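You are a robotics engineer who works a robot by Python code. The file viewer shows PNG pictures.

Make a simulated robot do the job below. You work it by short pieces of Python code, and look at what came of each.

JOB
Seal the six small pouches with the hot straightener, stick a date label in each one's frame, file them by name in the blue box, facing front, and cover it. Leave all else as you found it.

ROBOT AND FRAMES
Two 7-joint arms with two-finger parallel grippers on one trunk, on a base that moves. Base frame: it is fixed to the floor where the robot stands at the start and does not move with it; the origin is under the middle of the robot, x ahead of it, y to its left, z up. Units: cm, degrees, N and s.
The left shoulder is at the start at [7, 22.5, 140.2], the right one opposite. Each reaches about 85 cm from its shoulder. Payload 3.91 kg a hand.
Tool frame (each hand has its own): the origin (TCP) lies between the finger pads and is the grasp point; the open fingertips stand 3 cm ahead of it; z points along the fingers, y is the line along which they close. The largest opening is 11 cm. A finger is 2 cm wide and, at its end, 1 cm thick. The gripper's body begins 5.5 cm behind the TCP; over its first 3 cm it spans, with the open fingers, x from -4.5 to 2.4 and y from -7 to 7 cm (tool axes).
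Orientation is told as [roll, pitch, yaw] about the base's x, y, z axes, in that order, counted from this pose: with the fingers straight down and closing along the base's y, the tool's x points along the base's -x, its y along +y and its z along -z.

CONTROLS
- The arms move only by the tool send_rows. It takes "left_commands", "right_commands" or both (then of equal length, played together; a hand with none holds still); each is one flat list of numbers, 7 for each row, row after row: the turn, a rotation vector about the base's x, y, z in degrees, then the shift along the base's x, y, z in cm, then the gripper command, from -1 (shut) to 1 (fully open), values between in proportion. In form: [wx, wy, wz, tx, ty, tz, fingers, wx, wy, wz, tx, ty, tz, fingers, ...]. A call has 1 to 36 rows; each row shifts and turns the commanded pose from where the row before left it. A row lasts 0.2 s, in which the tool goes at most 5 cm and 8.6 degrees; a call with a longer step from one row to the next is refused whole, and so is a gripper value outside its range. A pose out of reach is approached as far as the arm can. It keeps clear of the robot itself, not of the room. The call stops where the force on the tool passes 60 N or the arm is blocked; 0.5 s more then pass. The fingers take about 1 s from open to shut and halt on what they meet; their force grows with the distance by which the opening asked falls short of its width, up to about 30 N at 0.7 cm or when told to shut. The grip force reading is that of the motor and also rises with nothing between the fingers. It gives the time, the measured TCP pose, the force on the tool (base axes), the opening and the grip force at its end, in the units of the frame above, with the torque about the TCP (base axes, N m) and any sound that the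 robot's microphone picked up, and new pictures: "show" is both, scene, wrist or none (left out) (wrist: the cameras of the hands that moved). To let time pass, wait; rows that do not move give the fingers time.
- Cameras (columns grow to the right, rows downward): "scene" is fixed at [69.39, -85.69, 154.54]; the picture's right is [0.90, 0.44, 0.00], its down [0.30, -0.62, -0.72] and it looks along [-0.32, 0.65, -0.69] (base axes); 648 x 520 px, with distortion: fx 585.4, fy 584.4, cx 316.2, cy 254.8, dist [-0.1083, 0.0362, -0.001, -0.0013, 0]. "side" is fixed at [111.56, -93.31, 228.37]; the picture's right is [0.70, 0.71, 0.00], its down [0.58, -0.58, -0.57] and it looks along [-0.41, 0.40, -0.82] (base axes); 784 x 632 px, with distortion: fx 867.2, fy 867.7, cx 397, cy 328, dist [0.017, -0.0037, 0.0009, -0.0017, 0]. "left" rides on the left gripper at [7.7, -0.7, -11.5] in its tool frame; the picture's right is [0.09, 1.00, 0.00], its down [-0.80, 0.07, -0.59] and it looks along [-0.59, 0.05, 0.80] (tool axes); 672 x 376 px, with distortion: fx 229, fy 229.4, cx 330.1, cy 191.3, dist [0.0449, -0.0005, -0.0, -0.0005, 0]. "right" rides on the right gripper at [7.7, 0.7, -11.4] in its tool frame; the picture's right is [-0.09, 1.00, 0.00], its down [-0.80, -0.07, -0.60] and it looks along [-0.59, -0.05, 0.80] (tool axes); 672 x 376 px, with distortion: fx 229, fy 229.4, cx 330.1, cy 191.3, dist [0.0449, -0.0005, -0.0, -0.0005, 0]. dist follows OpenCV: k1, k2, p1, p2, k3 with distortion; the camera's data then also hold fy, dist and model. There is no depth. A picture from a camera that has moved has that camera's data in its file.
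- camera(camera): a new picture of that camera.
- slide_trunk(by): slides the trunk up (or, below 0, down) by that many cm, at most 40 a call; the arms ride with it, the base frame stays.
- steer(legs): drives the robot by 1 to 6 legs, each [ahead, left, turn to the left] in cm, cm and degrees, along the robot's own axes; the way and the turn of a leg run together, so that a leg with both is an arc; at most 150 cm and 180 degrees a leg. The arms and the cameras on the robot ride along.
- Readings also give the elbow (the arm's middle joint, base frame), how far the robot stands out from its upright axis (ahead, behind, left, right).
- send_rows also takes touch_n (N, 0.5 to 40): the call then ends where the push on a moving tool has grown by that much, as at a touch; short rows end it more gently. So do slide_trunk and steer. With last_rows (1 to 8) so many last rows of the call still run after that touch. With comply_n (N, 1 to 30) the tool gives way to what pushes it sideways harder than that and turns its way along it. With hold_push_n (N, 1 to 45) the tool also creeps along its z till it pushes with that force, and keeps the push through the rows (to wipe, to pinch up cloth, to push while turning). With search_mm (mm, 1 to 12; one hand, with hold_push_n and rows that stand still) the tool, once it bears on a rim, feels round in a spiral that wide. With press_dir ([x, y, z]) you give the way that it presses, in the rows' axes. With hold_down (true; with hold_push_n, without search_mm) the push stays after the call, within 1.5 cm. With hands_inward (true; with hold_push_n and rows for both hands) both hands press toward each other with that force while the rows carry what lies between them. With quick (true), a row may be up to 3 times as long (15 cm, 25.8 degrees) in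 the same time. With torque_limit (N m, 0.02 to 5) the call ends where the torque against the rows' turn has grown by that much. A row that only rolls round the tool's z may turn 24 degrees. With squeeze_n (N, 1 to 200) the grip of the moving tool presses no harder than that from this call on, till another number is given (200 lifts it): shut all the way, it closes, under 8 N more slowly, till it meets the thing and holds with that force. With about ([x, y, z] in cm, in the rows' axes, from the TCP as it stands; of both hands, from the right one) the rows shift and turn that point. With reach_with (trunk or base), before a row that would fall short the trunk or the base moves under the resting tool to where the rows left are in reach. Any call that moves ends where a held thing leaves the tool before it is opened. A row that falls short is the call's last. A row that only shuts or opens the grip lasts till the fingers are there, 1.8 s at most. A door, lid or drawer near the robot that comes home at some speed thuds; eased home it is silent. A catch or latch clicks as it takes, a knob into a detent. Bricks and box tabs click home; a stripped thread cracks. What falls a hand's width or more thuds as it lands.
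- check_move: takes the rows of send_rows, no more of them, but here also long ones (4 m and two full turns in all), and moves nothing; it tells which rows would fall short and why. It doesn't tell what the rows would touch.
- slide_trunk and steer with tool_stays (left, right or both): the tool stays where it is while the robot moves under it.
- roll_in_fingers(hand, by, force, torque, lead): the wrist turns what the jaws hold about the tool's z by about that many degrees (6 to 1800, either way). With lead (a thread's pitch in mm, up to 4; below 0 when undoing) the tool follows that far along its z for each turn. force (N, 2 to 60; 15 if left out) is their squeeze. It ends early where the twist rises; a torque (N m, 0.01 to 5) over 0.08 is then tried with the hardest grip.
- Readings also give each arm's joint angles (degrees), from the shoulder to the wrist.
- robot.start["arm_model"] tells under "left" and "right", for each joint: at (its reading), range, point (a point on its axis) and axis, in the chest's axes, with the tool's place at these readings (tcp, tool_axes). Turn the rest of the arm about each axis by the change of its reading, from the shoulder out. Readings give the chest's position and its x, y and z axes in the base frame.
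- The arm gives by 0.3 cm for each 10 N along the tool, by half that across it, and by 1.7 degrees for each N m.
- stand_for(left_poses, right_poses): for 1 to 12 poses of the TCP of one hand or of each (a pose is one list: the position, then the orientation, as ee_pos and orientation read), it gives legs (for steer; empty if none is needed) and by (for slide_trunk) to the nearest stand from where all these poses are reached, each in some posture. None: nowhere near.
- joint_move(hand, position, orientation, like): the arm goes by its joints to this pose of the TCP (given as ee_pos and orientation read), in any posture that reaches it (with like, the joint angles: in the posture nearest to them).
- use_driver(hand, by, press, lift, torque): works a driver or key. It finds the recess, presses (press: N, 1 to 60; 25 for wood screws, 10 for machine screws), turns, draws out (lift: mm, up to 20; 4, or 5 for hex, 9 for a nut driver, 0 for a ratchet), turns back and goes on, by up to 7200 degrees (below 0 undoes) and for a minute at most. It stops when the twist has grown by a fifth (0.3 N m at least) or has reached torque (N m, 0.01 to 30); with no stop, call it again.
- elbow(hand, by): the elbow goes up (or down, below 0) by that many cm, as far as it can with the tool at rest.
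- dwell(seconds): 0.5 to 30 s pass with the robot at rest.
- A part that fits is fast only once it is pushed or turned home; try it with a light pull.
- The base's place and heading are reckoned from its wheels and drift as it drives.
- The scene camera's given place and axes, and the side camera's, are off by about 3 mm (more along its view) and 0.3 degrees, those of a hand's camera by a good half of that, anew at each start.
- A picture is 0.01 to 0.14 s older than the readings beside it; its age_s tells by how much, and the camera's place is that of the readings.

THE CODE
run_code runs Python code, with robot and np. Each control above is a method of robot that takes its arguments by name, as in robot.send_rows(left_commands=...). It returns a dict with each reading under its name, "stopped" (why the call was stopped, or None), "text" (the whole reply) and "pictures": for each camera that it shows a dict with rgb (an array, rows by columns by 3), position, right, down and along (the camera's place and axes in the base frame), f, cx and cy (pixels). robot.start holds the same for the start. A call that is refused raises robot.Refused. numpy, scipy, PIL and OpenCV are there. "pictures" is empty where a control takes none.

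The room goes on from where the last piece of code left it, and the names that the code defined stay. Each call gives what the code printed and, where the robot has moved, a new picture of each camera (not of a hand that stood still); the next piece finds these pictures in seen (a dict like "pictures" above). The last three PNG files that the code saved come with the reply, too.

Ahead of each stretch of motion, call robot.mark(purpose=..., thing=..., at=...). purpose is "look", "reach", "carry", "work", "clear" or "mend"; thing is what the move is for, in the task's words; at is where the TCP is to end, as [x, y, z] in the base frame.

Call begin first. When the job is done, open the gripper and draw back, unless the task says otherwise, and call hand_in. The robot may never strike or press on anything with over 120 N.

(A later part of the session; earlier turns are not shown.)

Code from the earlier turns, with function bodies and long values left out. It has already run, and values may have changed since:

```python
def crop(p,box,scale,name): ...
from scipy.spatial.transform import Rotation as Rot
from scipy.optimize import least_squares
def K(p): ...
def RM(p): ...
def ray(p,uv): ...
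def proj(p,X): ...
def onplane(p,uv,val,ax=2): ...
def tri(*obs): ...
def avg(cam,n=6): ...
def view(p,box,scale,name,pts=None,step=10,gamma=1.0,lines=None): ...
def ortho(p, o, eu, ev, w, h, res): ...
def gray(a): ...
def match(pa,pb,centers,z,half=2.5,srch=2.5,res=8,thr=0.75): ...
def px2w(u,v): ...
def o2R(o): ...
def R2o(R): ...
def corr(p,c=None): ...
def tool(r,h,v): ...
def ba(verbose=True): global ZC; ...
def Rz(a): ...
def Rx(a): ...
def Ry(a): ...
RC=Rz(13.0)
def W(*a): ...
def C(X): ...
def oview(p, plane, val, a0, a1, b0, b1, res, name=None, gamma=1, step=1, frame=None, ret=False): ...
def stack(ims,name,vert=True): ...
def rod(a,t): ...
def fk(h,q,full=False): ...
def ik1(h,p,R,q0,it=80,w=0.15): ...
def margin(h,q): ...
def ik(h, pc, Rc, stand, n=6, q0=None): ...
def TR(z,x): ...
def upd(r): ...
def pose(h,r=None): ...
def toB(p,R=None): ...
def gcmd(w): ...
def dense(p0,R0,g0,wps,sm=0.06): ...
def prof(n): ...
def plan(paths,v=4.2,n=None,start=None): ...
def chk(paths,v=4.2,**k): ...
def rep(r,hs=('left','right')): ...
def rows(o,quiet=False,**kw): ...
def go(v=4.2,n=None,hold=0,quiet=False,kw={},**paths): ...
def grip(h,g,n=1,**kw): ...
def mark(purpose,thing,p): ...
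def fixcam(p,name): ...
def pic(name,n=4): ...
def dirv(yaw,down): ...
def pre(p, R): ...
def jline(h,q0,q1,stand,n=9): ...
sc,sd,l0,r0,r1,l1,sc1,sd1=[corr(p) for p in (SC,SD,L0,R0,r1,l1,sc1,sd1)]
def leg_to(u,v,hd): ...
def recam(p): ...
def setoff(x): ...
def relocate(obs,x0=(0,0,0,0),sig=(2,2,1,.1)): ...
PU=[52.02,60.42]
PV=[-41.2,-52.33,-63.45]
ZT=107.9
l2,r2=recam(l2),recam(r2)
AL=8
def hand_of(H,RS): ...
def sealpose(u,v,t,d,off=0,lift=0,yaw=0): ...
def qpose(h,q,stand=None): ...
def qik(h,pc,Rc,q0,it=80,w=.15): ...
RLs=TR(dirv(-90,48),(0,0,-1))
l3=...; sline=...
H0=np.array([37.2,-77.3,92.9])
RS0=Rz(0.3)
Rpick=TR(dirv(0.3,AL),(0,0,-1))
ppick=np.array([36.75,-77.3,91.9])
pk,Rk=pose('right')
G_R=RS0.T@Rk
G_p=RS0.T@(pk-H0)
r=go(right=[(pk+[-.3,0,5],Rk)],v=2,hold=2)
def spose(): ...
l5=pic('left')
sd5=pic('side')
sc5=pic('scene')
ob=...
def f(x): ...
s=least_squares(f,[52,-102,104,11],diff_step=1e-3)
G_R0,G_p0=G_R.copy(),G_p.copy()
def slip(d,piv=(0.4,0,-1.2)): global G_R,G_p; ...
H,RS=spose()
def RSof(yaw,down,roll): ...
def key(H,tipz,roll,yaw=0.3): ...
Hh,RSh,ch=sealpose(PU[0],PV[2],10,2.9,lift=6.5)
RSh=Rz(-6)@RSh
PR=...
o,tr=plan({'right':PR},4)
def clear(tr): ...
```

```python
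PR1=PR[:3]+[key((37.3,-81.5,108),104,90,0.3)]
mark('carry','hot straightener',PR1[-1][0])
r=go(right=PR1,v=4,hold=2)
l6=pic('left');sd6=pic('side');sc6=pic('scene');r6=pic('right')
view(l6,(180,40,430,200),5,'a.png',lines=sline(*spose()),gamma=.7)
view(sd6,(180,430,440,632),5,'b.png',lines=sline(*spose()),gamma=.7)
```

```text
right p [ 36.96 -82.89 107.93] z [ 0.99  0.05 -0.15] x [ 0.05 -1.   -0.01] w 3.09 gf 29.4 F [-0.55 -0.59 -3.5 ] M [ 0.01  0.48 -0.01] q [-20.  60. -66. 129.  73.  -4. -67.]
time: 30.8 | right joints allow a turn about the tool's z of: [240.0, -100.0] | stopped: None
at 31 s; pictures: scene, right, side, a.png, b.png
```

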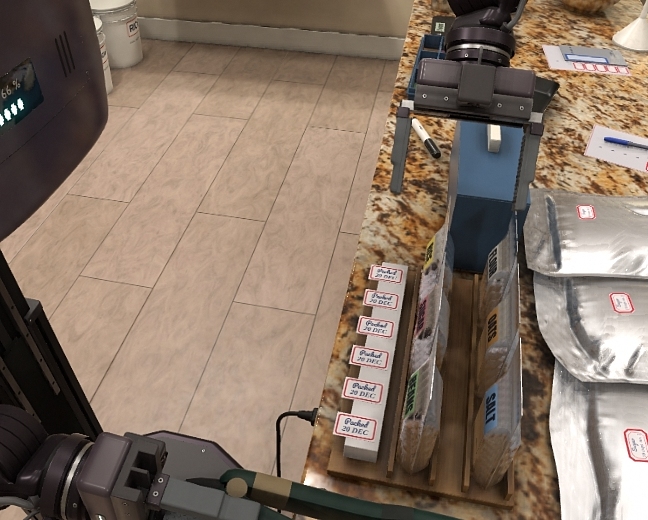

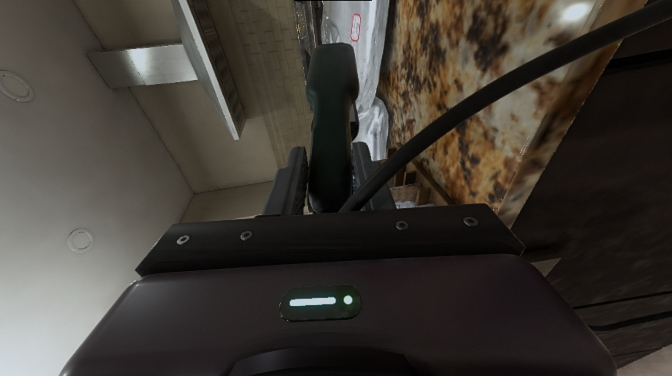

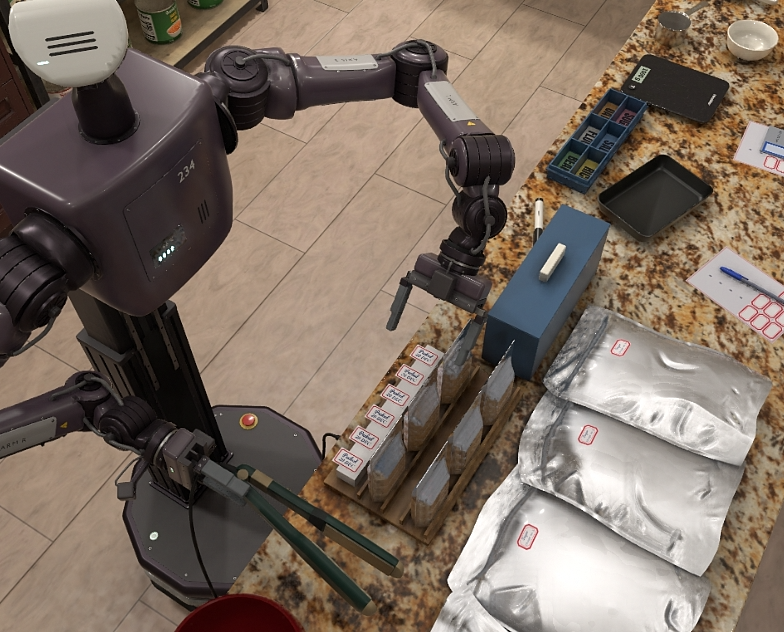

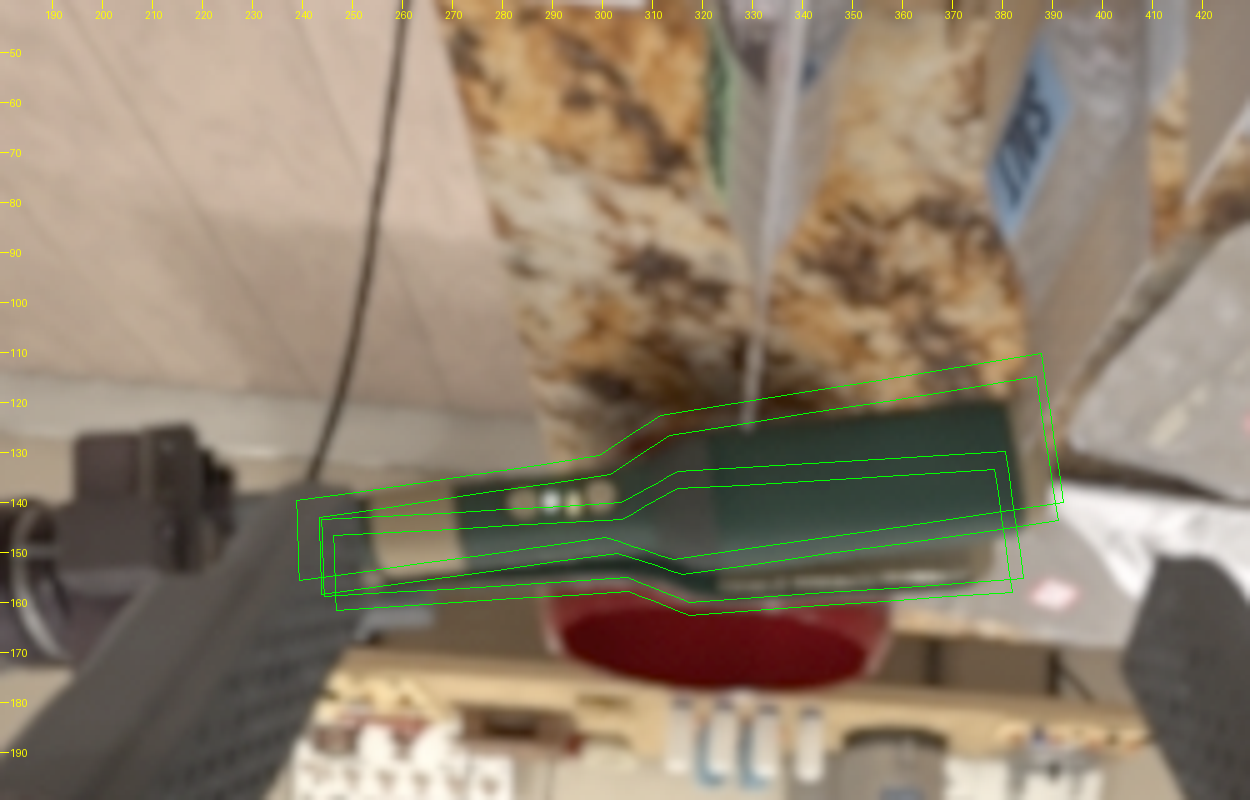

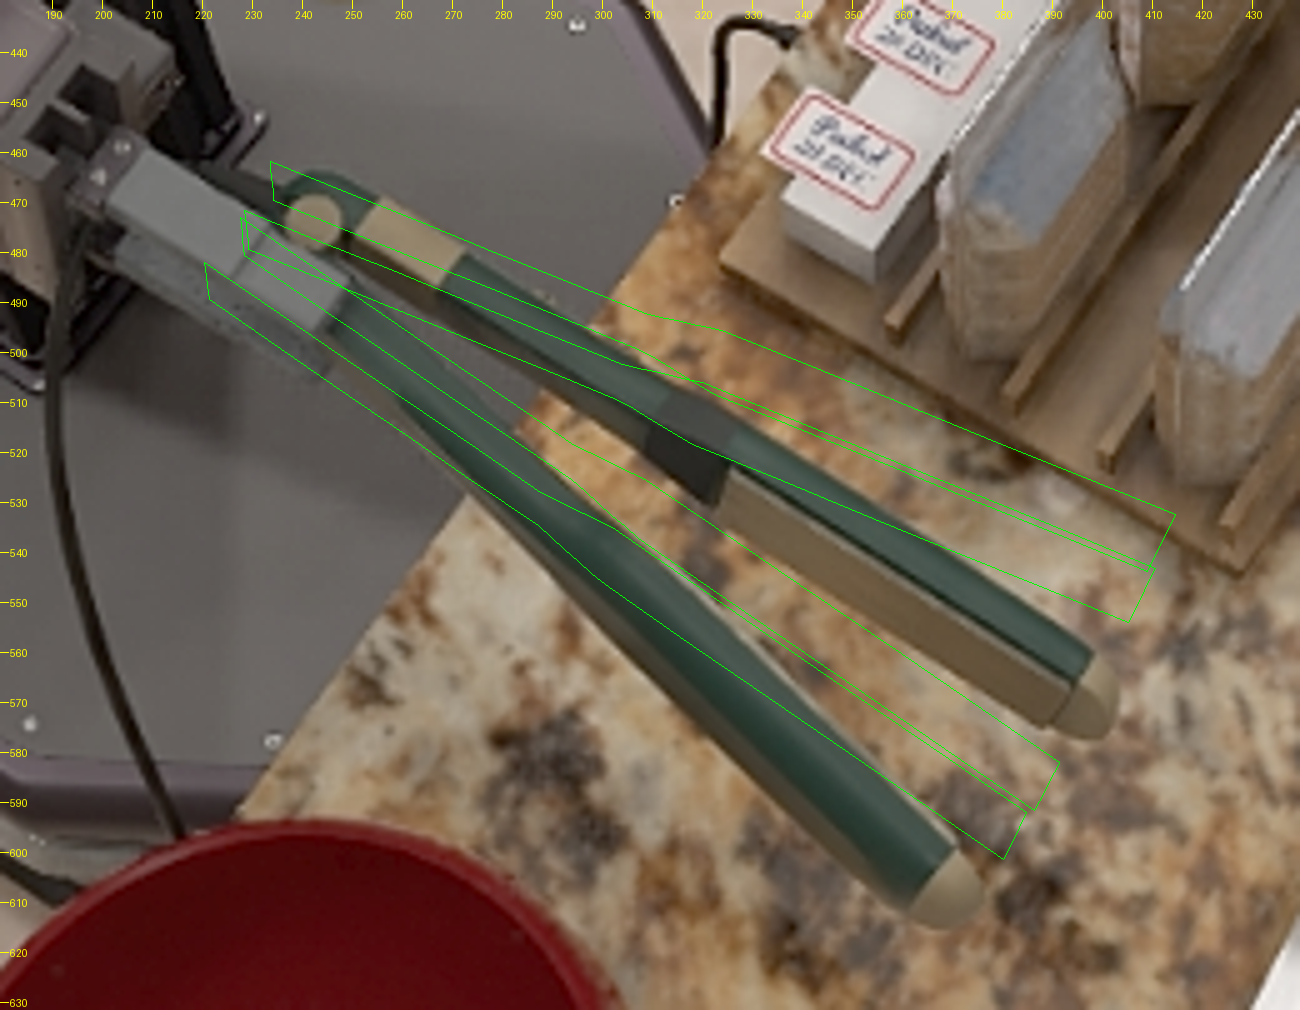

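```python
view(sc6,(150,440,330,520),7,'a.png',gamma=.6,step=10)
view(r6,(270,30,400,220),6,'b.png',gamma=.45)
# upper-arm features from the rest pose
Mu=RS0@Ry(-12)
for nm,X in (('btnR',(43.49,-77.35,96.32)),('btnF',(46.32,-77.2,96.76))): print(nm,Mu.T@(np.array(X)-H0))
def fitS(obs,x0=None,ang0=12,sig=(1.5,1.5,1.5,10,10,10,3)):
    H,RS=spose()
    def mk(x): return H+RS@x[:3],RS@Rot.from_rotvec(np.radians(x[3:6])).as_matrix(),ang0+x[6]
    def res(x):
        h,R,A=mk(x);r=list(x/np.array(sig))
        for p,uv,up,X in obs: r+=list((proj(p,W(h+R@(Ry(-A) if up else np.eye(3))@np.array(X,float)))[0]-uv)/.7)
        return np.array(r)
    s=least_squares(res,np.zeros(7));print('dx',s.x,'res',(s.fun[7:]*.7).round(1));return mk(s.x)
print(RS[:,1],spose()[1][:,1])
obsS=[(sd6,(242.3,474.2),0,(0,-1.65,0)),(sc6,(236.3,487.2),0,(0,-1.65,0)),(sd6,(326,523),1,(14.6,-2.3,.1)),(sd6,(393.5,565.5),1,(26.1,-2.3,.1)),(sd6,(388,575),1,(26.1,2.3,.1)),
 (l6,(284.3,140),1,(6.86,0,2.05)),(l6,(299.5,138.7),1,(9.72,0,1.95))]
Hf,RSf,Af=fitS(obsS,sig=(1.5,1.5,.3,1,10,1,3))
view(sd6,(180,430,440,632),5,'c.png',lines=sline(Hf,RSf,Af),gamma=.7)
p,R=pose('right');print('TCP in S',RSf.T@(p-Hf),'toolz in S',RSf.T@R[:,2],Af)
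```

```text
btnR [ 6.86 -0.08  2.04]
btnF [9.72 0.05 1.88]
[-0.01  1.   -0.01] [-0.16  0.   -0.99]
dx [ 0.09  0.23  0.84 -1.39  8.81  0.48 -0.8 ] res [ 0.  -0.2  0.4  0.4 -0.4  0.5 -0.7  0.1  0.3 -0.9  0.2  0.  -0.1  0.3]
TCP in S [-0.17 -0.16 -2.2 ] toolz in S [ 0.98 -0.01  0.2 ] 11.203176457195735
at 31 s; pictures: a.png, b.png, c.png
```

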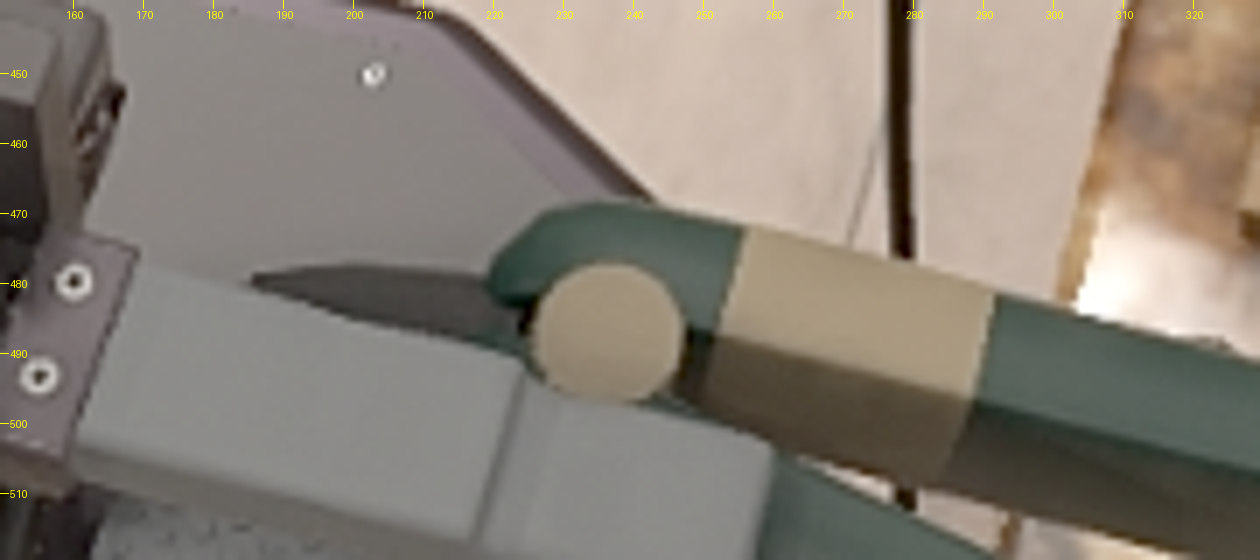

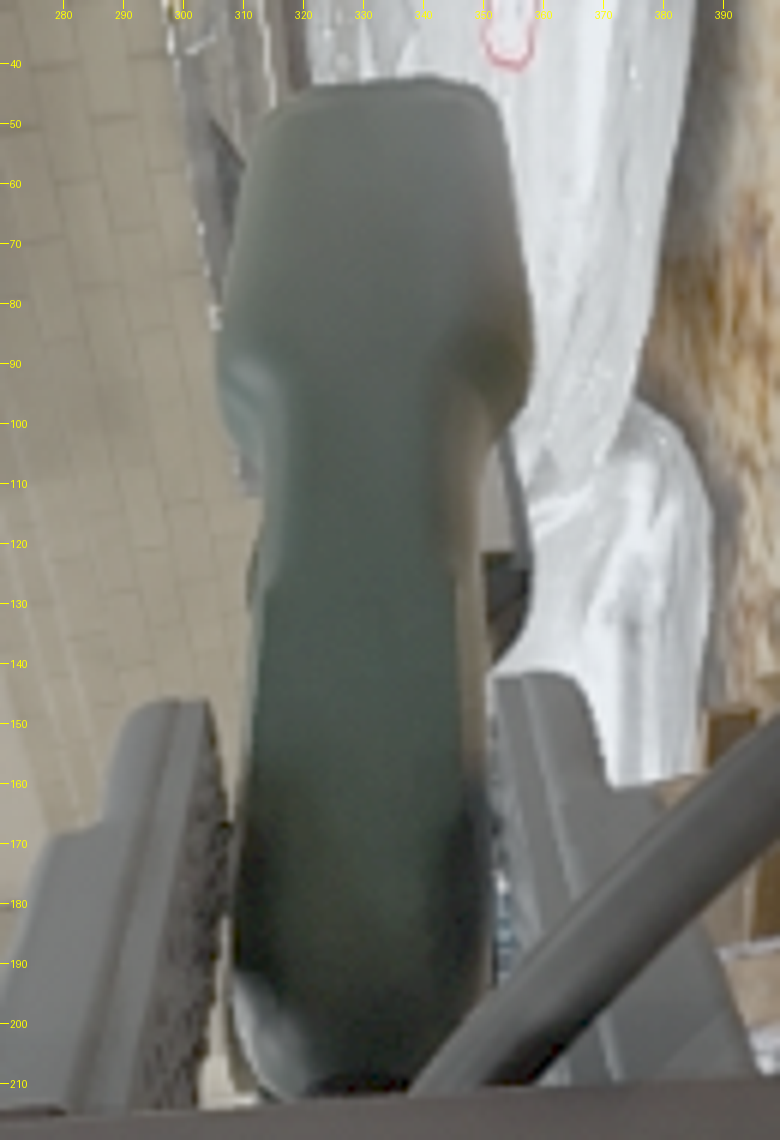

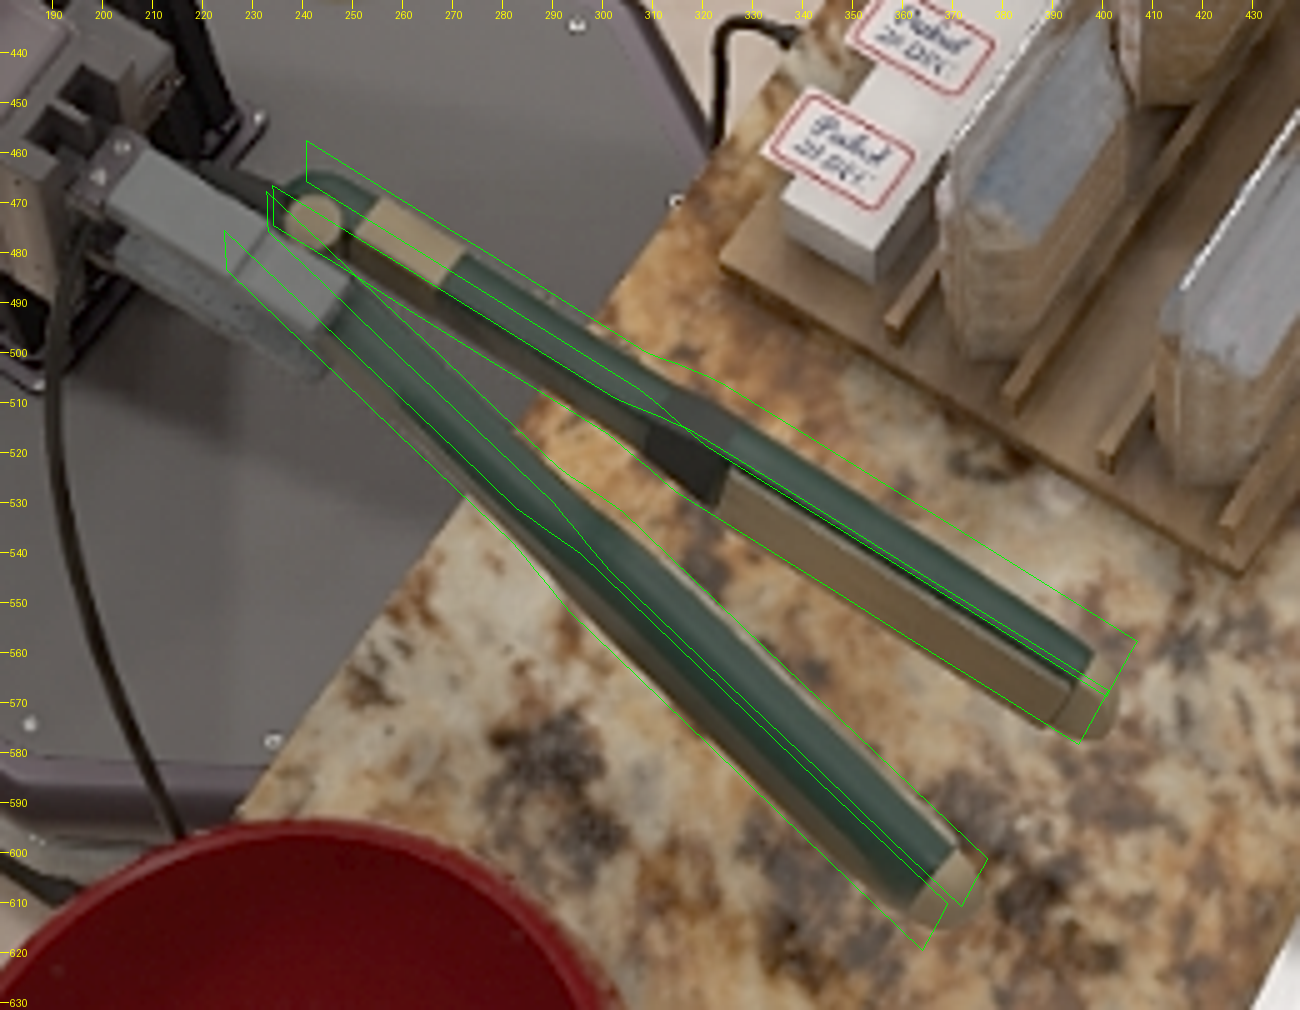

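```python
p,R=pose('right');G_R=RSf.T@R;G_p=RSf.T@(p-Hf)
def spose_at(u,v,t,d,lift=0,ang=0):
    H,RS,c=sealpose(u,v,t,d,lift=lift);return H,RS@Ry(ang/2),c
Hh,RSh,ch=spose_at(PU[0],PV[2],10,2.9,lift=6.5,ang=11.2)
print(RSh[:,0],Hh,ch)
PR=[key((38.5,-82,114),112,90,0),key((44,-84,118),115.5,90,40),hand_of(Hh,RSh)]
o,tr=plan({'right':PR},3.5);clear(tr['right']);r=chk({'right':PR},3.5)
if 'every row' in r['text']:
    mark('carry','hot straightener',PR[-1][0])
    go(right=PR,v=3.5,hold=2)
    l7=pic('left');sd7=pic('side');sc7=pic('scene');r7=pic('right')
    view(l7,(220,60,440,220),5.5,'a.png',lines=sline(*spose(),11.2),gamma=.7)
    view(sc7,(300,200,520,520),4,'b.png',lines=sline(*spose(),11.2),gamma=.7)
```

```text
[ 0.1   0.98 -0.17] [ 52.02 -83.49 117.37] [ 52.02 -63.45 113.84]
[ 36.96 -82.89 107.93] rack 9.1 low 100.2 vmin -86.9
[ 37.12 -83.08 108.87] rack 8.8 low 101.5 vmin -86.5
[ 37.44 -83.45 110.76] rack 8.3 low 104.0 vmin -85.9
[ 38.05 -84.03 113.52] rack 7.2 low 107.9 vmin -84.6
[ 38.92 -84.45 114.91] rack 5.5 low 109.7 vmin -83.4
[ 39.84 -84.81 115.87] rack 4.1 low 110.6 vmin -82.4
[ 40.83 -85.12 116.67] rack 3.7 low 111.3 vmin -81.4
[ 41.88 -85.39 117.31] rack 4.1 low 111.9 vmin -80.5
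[ 42.96 -85.59 117.77] rack 4.5 low 112.3 vmin -79.5
[ 44.06 -85.73 118.06] rack 4.6 low 112.5 vmin -78.5
[ 45.16 -85.78 118.17] rack 4.7 low 112.5 vmin -77.5
[ 46.26 -85.76 118.17] rack 4.4 low 112.3 vmin -76.6
[ 47.38 -85.67 118.16] rack 4.1 low 112.0 vmin -75.7
[ 48.52 -85.51 118.14] rack 3.8 low 111.7 vmin -74.8
[ 49.69 -85.28 118.1 ] rack 3.4 low 111.3 vmin -74.0
[ 50.87 -84.99 118.02] rack 3.1 low 111.0 vmin -73.2
[ 52.08 -84.62 117.9 ] rack 2.7 low 110.6 vmin -72.5
[ 53.13 -84.26 117.77] rack 2.3 low 110.2 vmin -72.0
[ 53.83 -83.99 117.65] rack 2.0 low 109.9 vmin -71.6
[ 54.19 -83.84 117.59] rack 1.9 low 109.8 vmin -71.5
19 rows: every row is in reach
right p [ 54.24 -83.83 117.68] z [-0.1   0.98 -0.16] x [ 0.99  0.1  -0.04] w 3.09 gf 29.4 F [-0.4  -0.83 -4.1 ] M [-0.57 -0.03 -0.02] q [ 67.  58. -77.  71. -63.  70. -72.]
time: 36.1 | right joints allow a turn about the tool's z of: [260.0, -210.0] | stopped: None
at 36 s; pictures: scene, right, side, a.png, b.png
```

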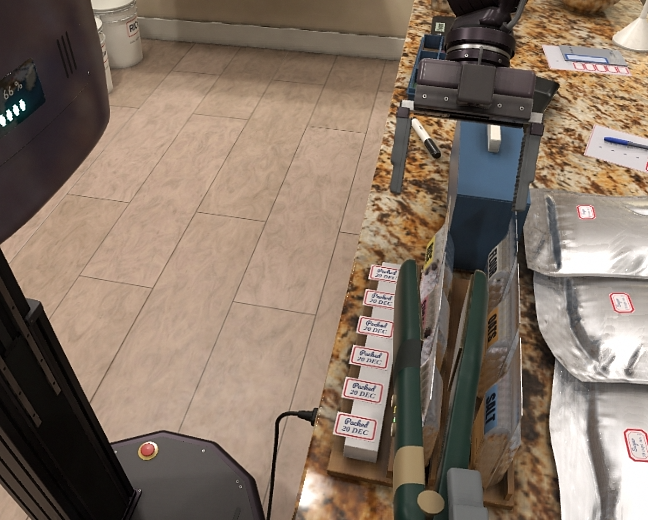

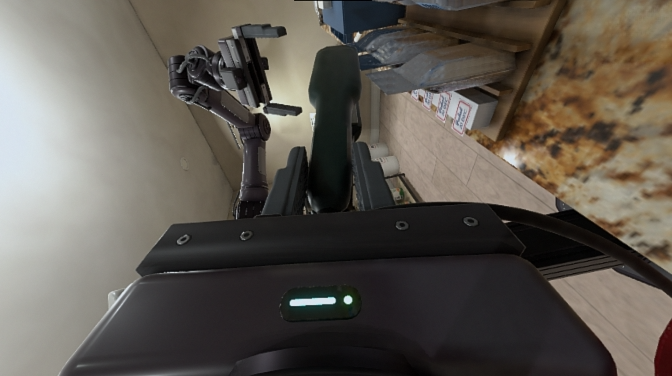

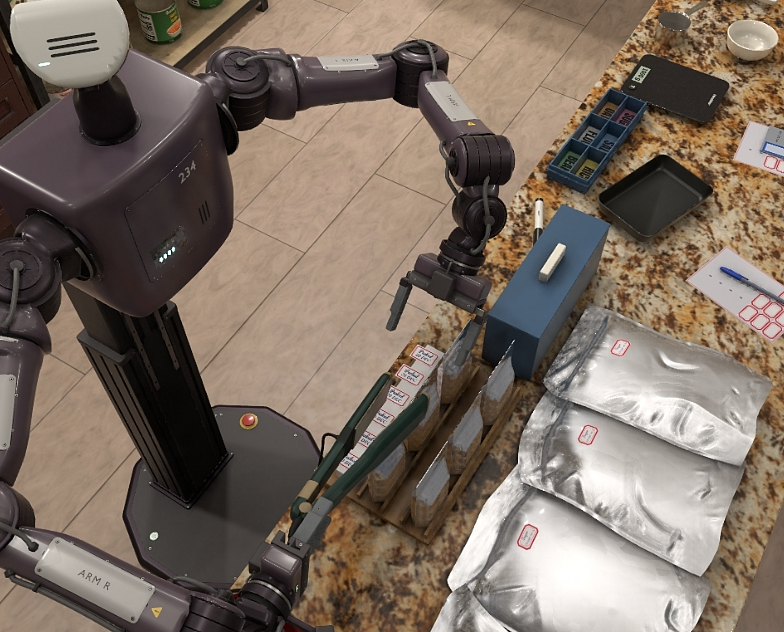

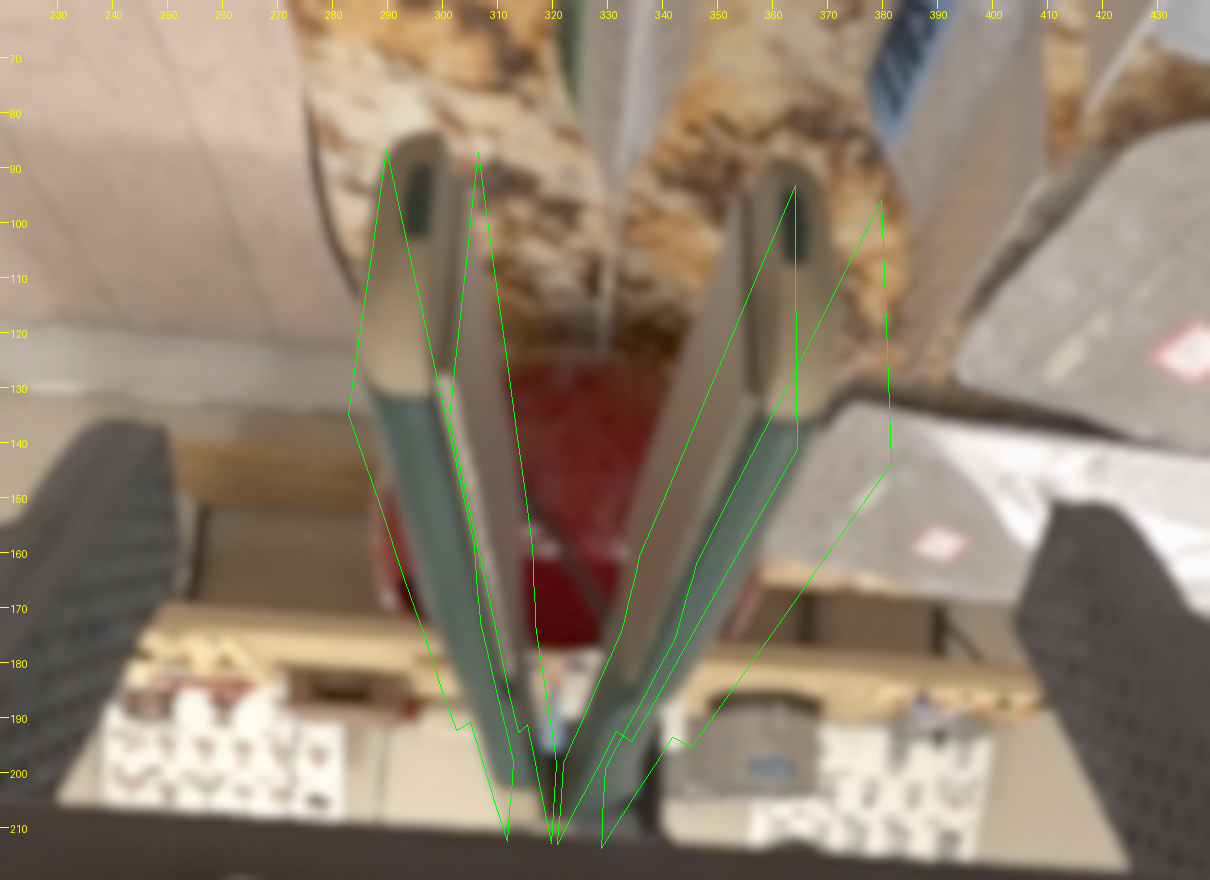

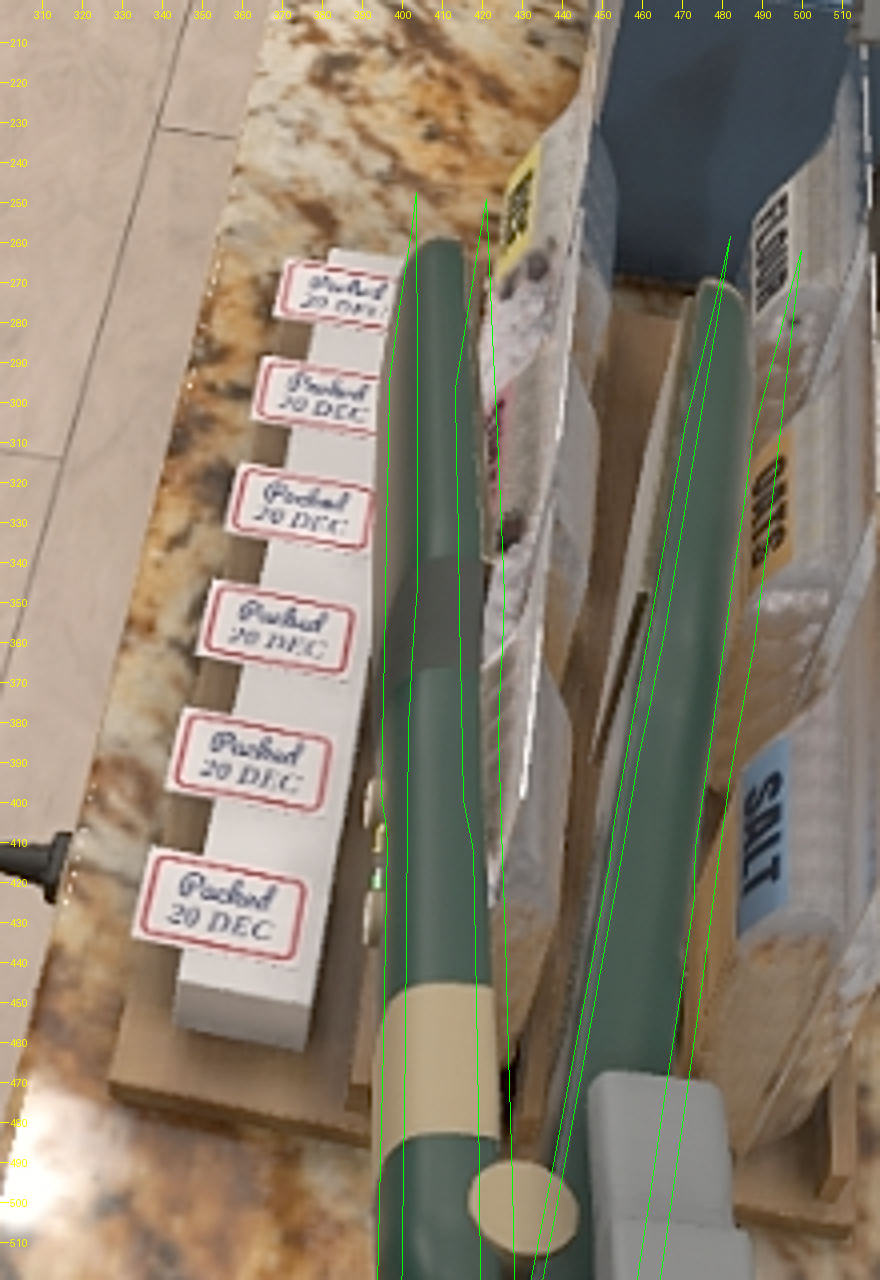

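```python
obsS=[(sc7,(430.2,501),0,(0,-1.65,0)),(sc7,(459,347),0,(14.6,-2.3,-.05)),(sc7,(447.5,390),0,(14.6,2.3,-.05)),(sc7,(421,339),1,(14.6,-2.3,.05)),(sc7,(391,429),1,(6.86,0,2.05)),(sc7,(391,400),1,(9.72,0,1.95)),
 (l7,(301.5,127.5),1,(26.1,-2.3,.05)),(l7,(354.8,131),0,(26.1,-2.3,-.05))]
Hf,RSf,Af=fitS(obsS,ang0=11,sig=(.5,.5,.5,4,3,2,2))
def plates(H,RS,ang):
    return [[W(H+RS@Ry(-A)@np.array([a,w,n])) for a,w in [(14.6,-2.3),(26.1,-2.3),(26.1,2.3),(14.6,2.3),(14.6,-2.3)]] for A,n in((0,-.05),(ang,.05))]
print(Hf,RSf.T,Af)
view(l7,(270,70,390,220),8,'a.png',lines=plates(Hf,RSf,Af),gamma=.6)
view(sd7,(270,360,450,560),6,'b.png',lines=plates(Hf,RSf,Af),pts=[W(Hf+RSf@[0,-1.65,0])],gamma=.6)
view(sc7,(380,250,500,410),8,'c.png',lines=plates(Hf,RSf,Af),gamma=.6)
```

```text
dx [ 0.3  -0.02  0.38  2.58 -0.19  2.3   0.85] res [-1.3 -1.3 -0.1  1.2 -1.  -1.3 -0.   1.6  0.9 -0.1  2.3  0.7 -1.5  0.9  0.7 -0. ]
[ 51.73 -83.15 117.4 ] [[ 0.09  0.97 -0.22]
 [-0.05 -0.21 -0.98]
 [-0.99  0.1   0.02]] 11.846767408445599
at 36 s; pictures: a.png, b.png, c.png
```

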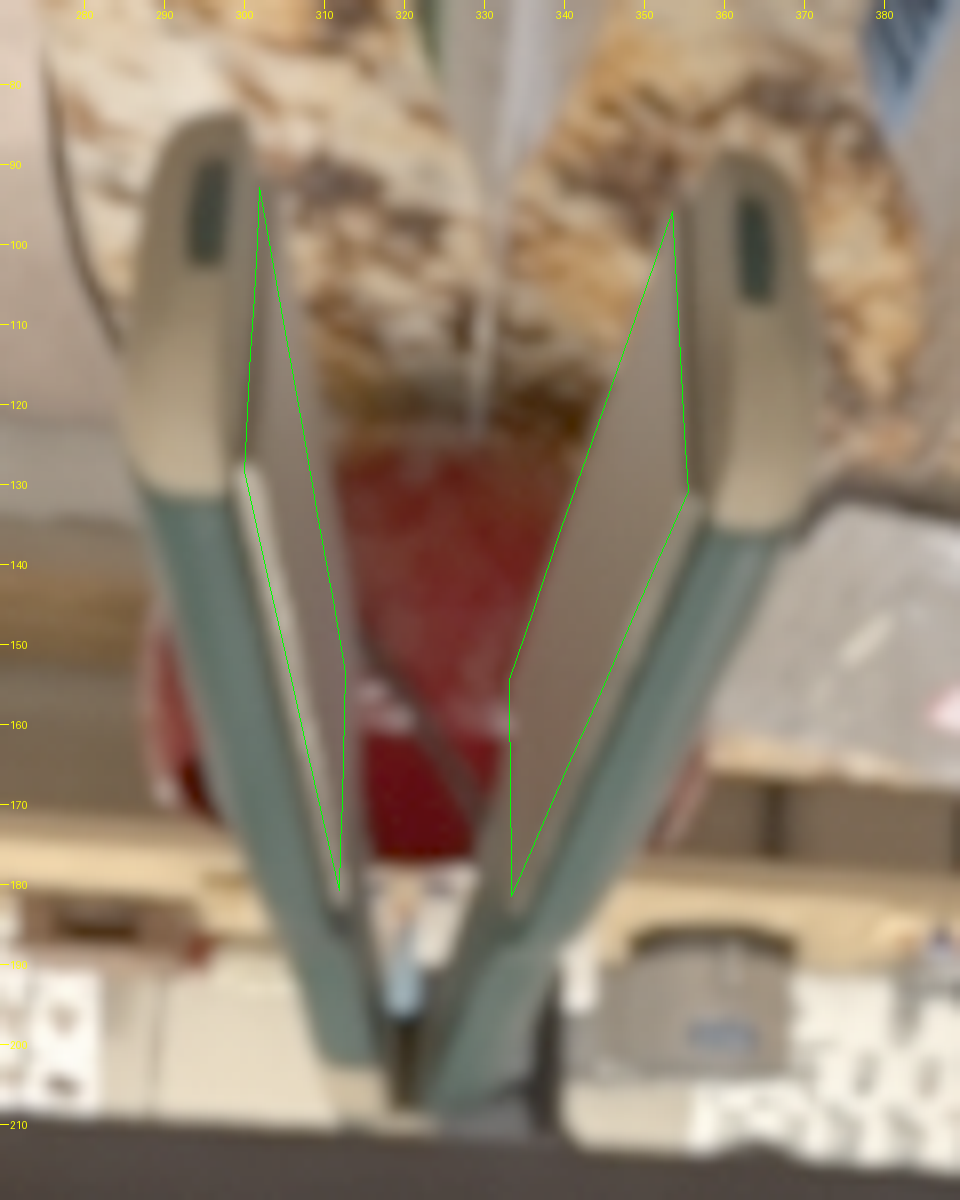

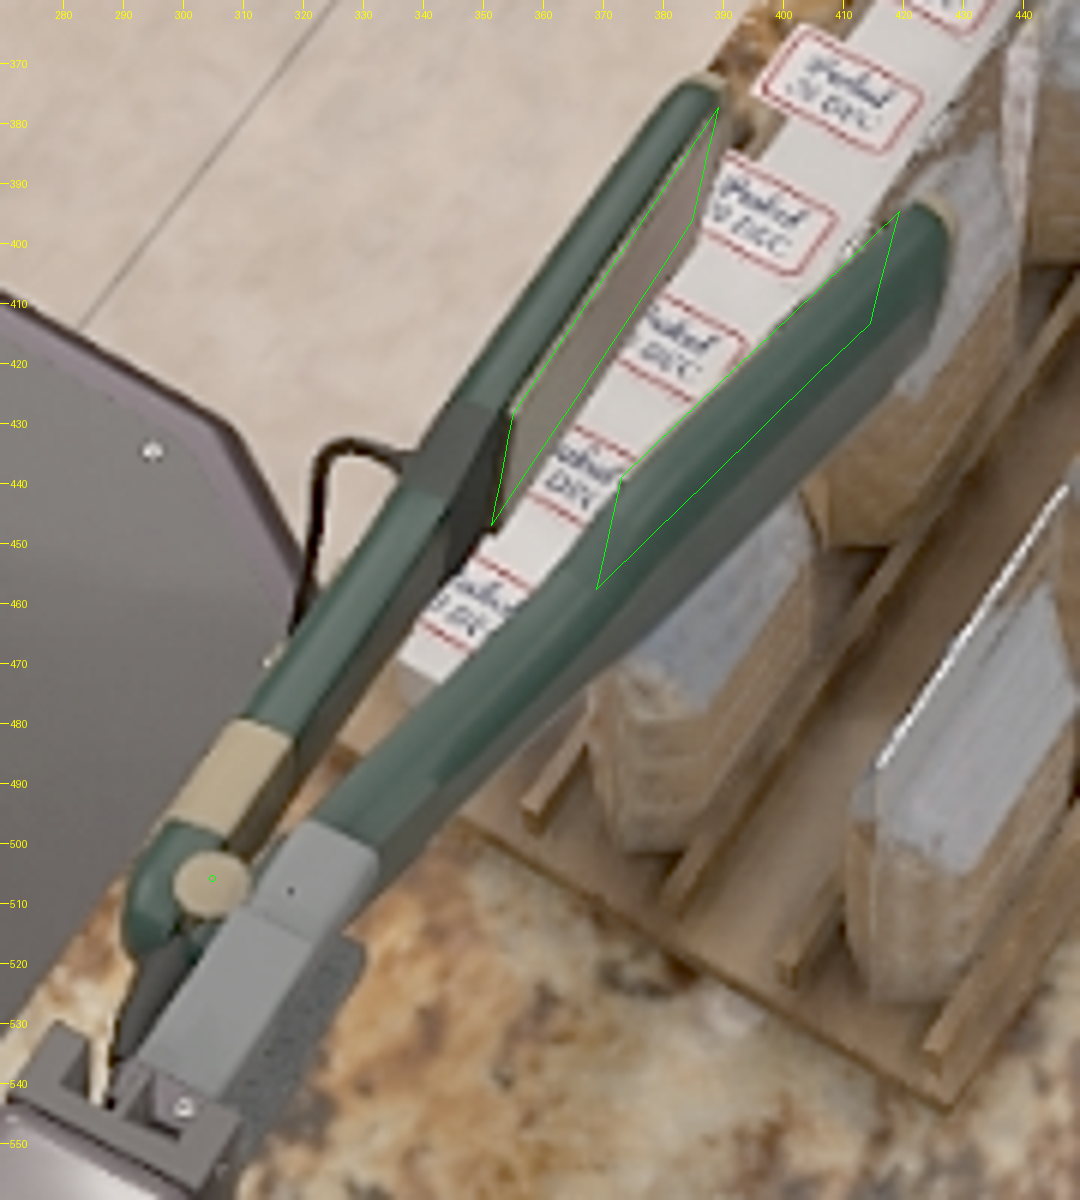

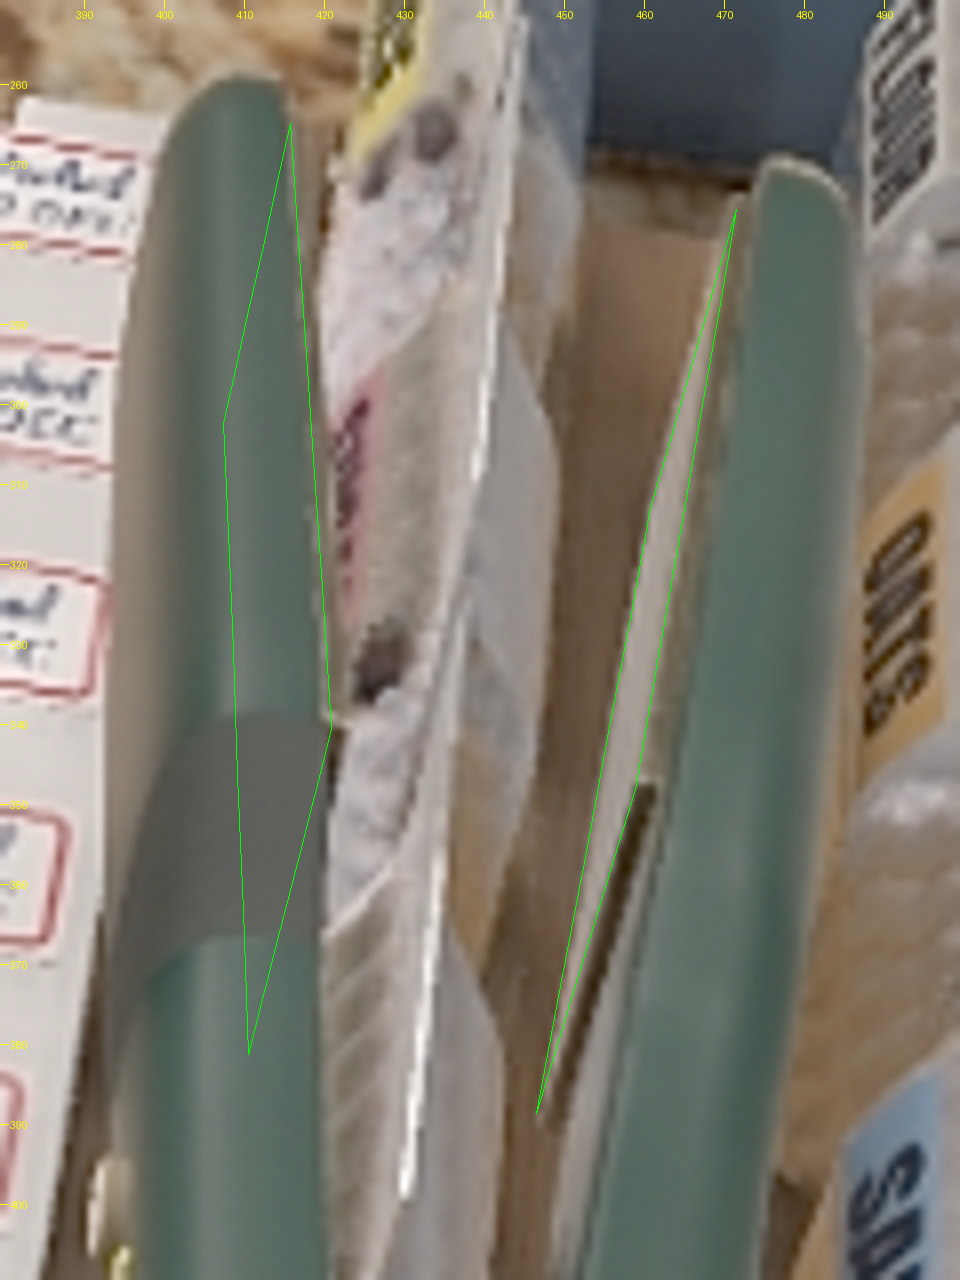

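```python
p,R=pose('right');G_R=RSf.T@R;G_p=RSf.T@(p-Hf)
HW=2.45
def both(u,v,t,d,lift=0,ang=0):
    a=dirv(90,t);n=np.array([-1.,0,0]);RS=np.array([a,np.cross(n,a),n]).T
    c=np.array([u,v,ZT-d+HW/np.cos(np.radians(t))+lift]);H=c-20.2*a
    return hand_of(H,RS@Ry(ang/2)),(c+[0,.3,.9],RLs)
pr,pl=both(PU[0],PV[2],10,2.8,5.5,11.5);print(pr,pl,pose('right')[0])
PL=[(pl[0]+[0,6,5],RLs),pl]
r=chk({'left':PL,'right':[pr]},2.5)
if 'every row' in r['text']:
    mark('reach','hot straightener',pl[0])
    r=go(left=PL,right=[pr],v=2.5)
    pr,pl=both(PU[0],PV[2],10,2.8,5.5,7.5)
    mark('work','hot straightener',pl[0])
    r=go(left=[(pl[0],RLs,gcmd(7.0))],right=[pr],n=5,hold=2)
    l8=pic('left');sc8=pic('scene');r8=pic('right')
    view(l8,(220,60,440,220),5.5,'a.png',lines=plates(*spose(),7.5),gamma=.6)
    view(sc8,(340,200,540,520),4,'b.png',lines=plates(*spose(),7.5),gamma=.6)
```

```text
(array([ 54.52, -84.04, 116.96]), array([[ 1.  ,  0.02, -0.1 ],
       [ 0.1 , -0.13,  0.99],
       [ 0.01, -0.99, -0.13]])) (array([ 52.02, -63.15, 113.99]), array([[-0.  ,  1.  ,  0.  ],
       [ 0.74,  0.  , -0.67],
       [-0.67,  0.  , -0.74]])) [ 54.24 -83.83 117.68]
9 rows: every row is in reach
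left p [ 52.03 -63.14 114.1 ] z [-0.   -0.67 -0.74] x [ 0.    0.74 -0.67] w 11.01 gf 0.1 F [ 0.39 -0.09  0.5 ] M [0.01 0.01 0.  ] q [ 67.  35. -70.  95. -63.   6.  54.]
right p [ 54.45 -83.92 116.97] z [-0.1   0.99 -0.12] x [1.  0.1 0. ] w 3.09 gf 29.2 F [ 0.25 -0.26 -4.  ] M [-0.5  -0.02  0.02] q [ 65.  57. -78.  69. -61.  73. -74.]
time: 39.3 | left joints allow a turn about the tool's z of: [260.0, -120.0] | right joints allow a turn about the tool's z of: [260.0, -200.0] | stopped: None
left p [ 52.1  -63.11 113.86] z [-0.   -0.67 -0.74] x [ 0.    0.74 -0.67] w 6.9 gf 2.3 F [ 0.2   2.21 -0.5 ] M [-0.02 -0.04  0.02] q [ 67.  35. -70.  95. -63.   6.  54.]
right p [ 54.54 -83.99 117.03] z [-0.14  0.98 -0.13] x [0.99 0.14 0.  ] w 3.09 gf 29.3 F [ 0.13 -2.08 -2.9 ] M [-0.37  0.02 -0.07] q [ 71.  55. -86.  67. -62.  76. -77.]
time: 41.6 | left joints allow a turn about the tool's z of: [260.0, -120.0] | right joints allow a turn about the tool's z of: [260.0, -210.0] | stopped: None
at 42 s; pictures: scene, right, left, side, a.png, b.png
```

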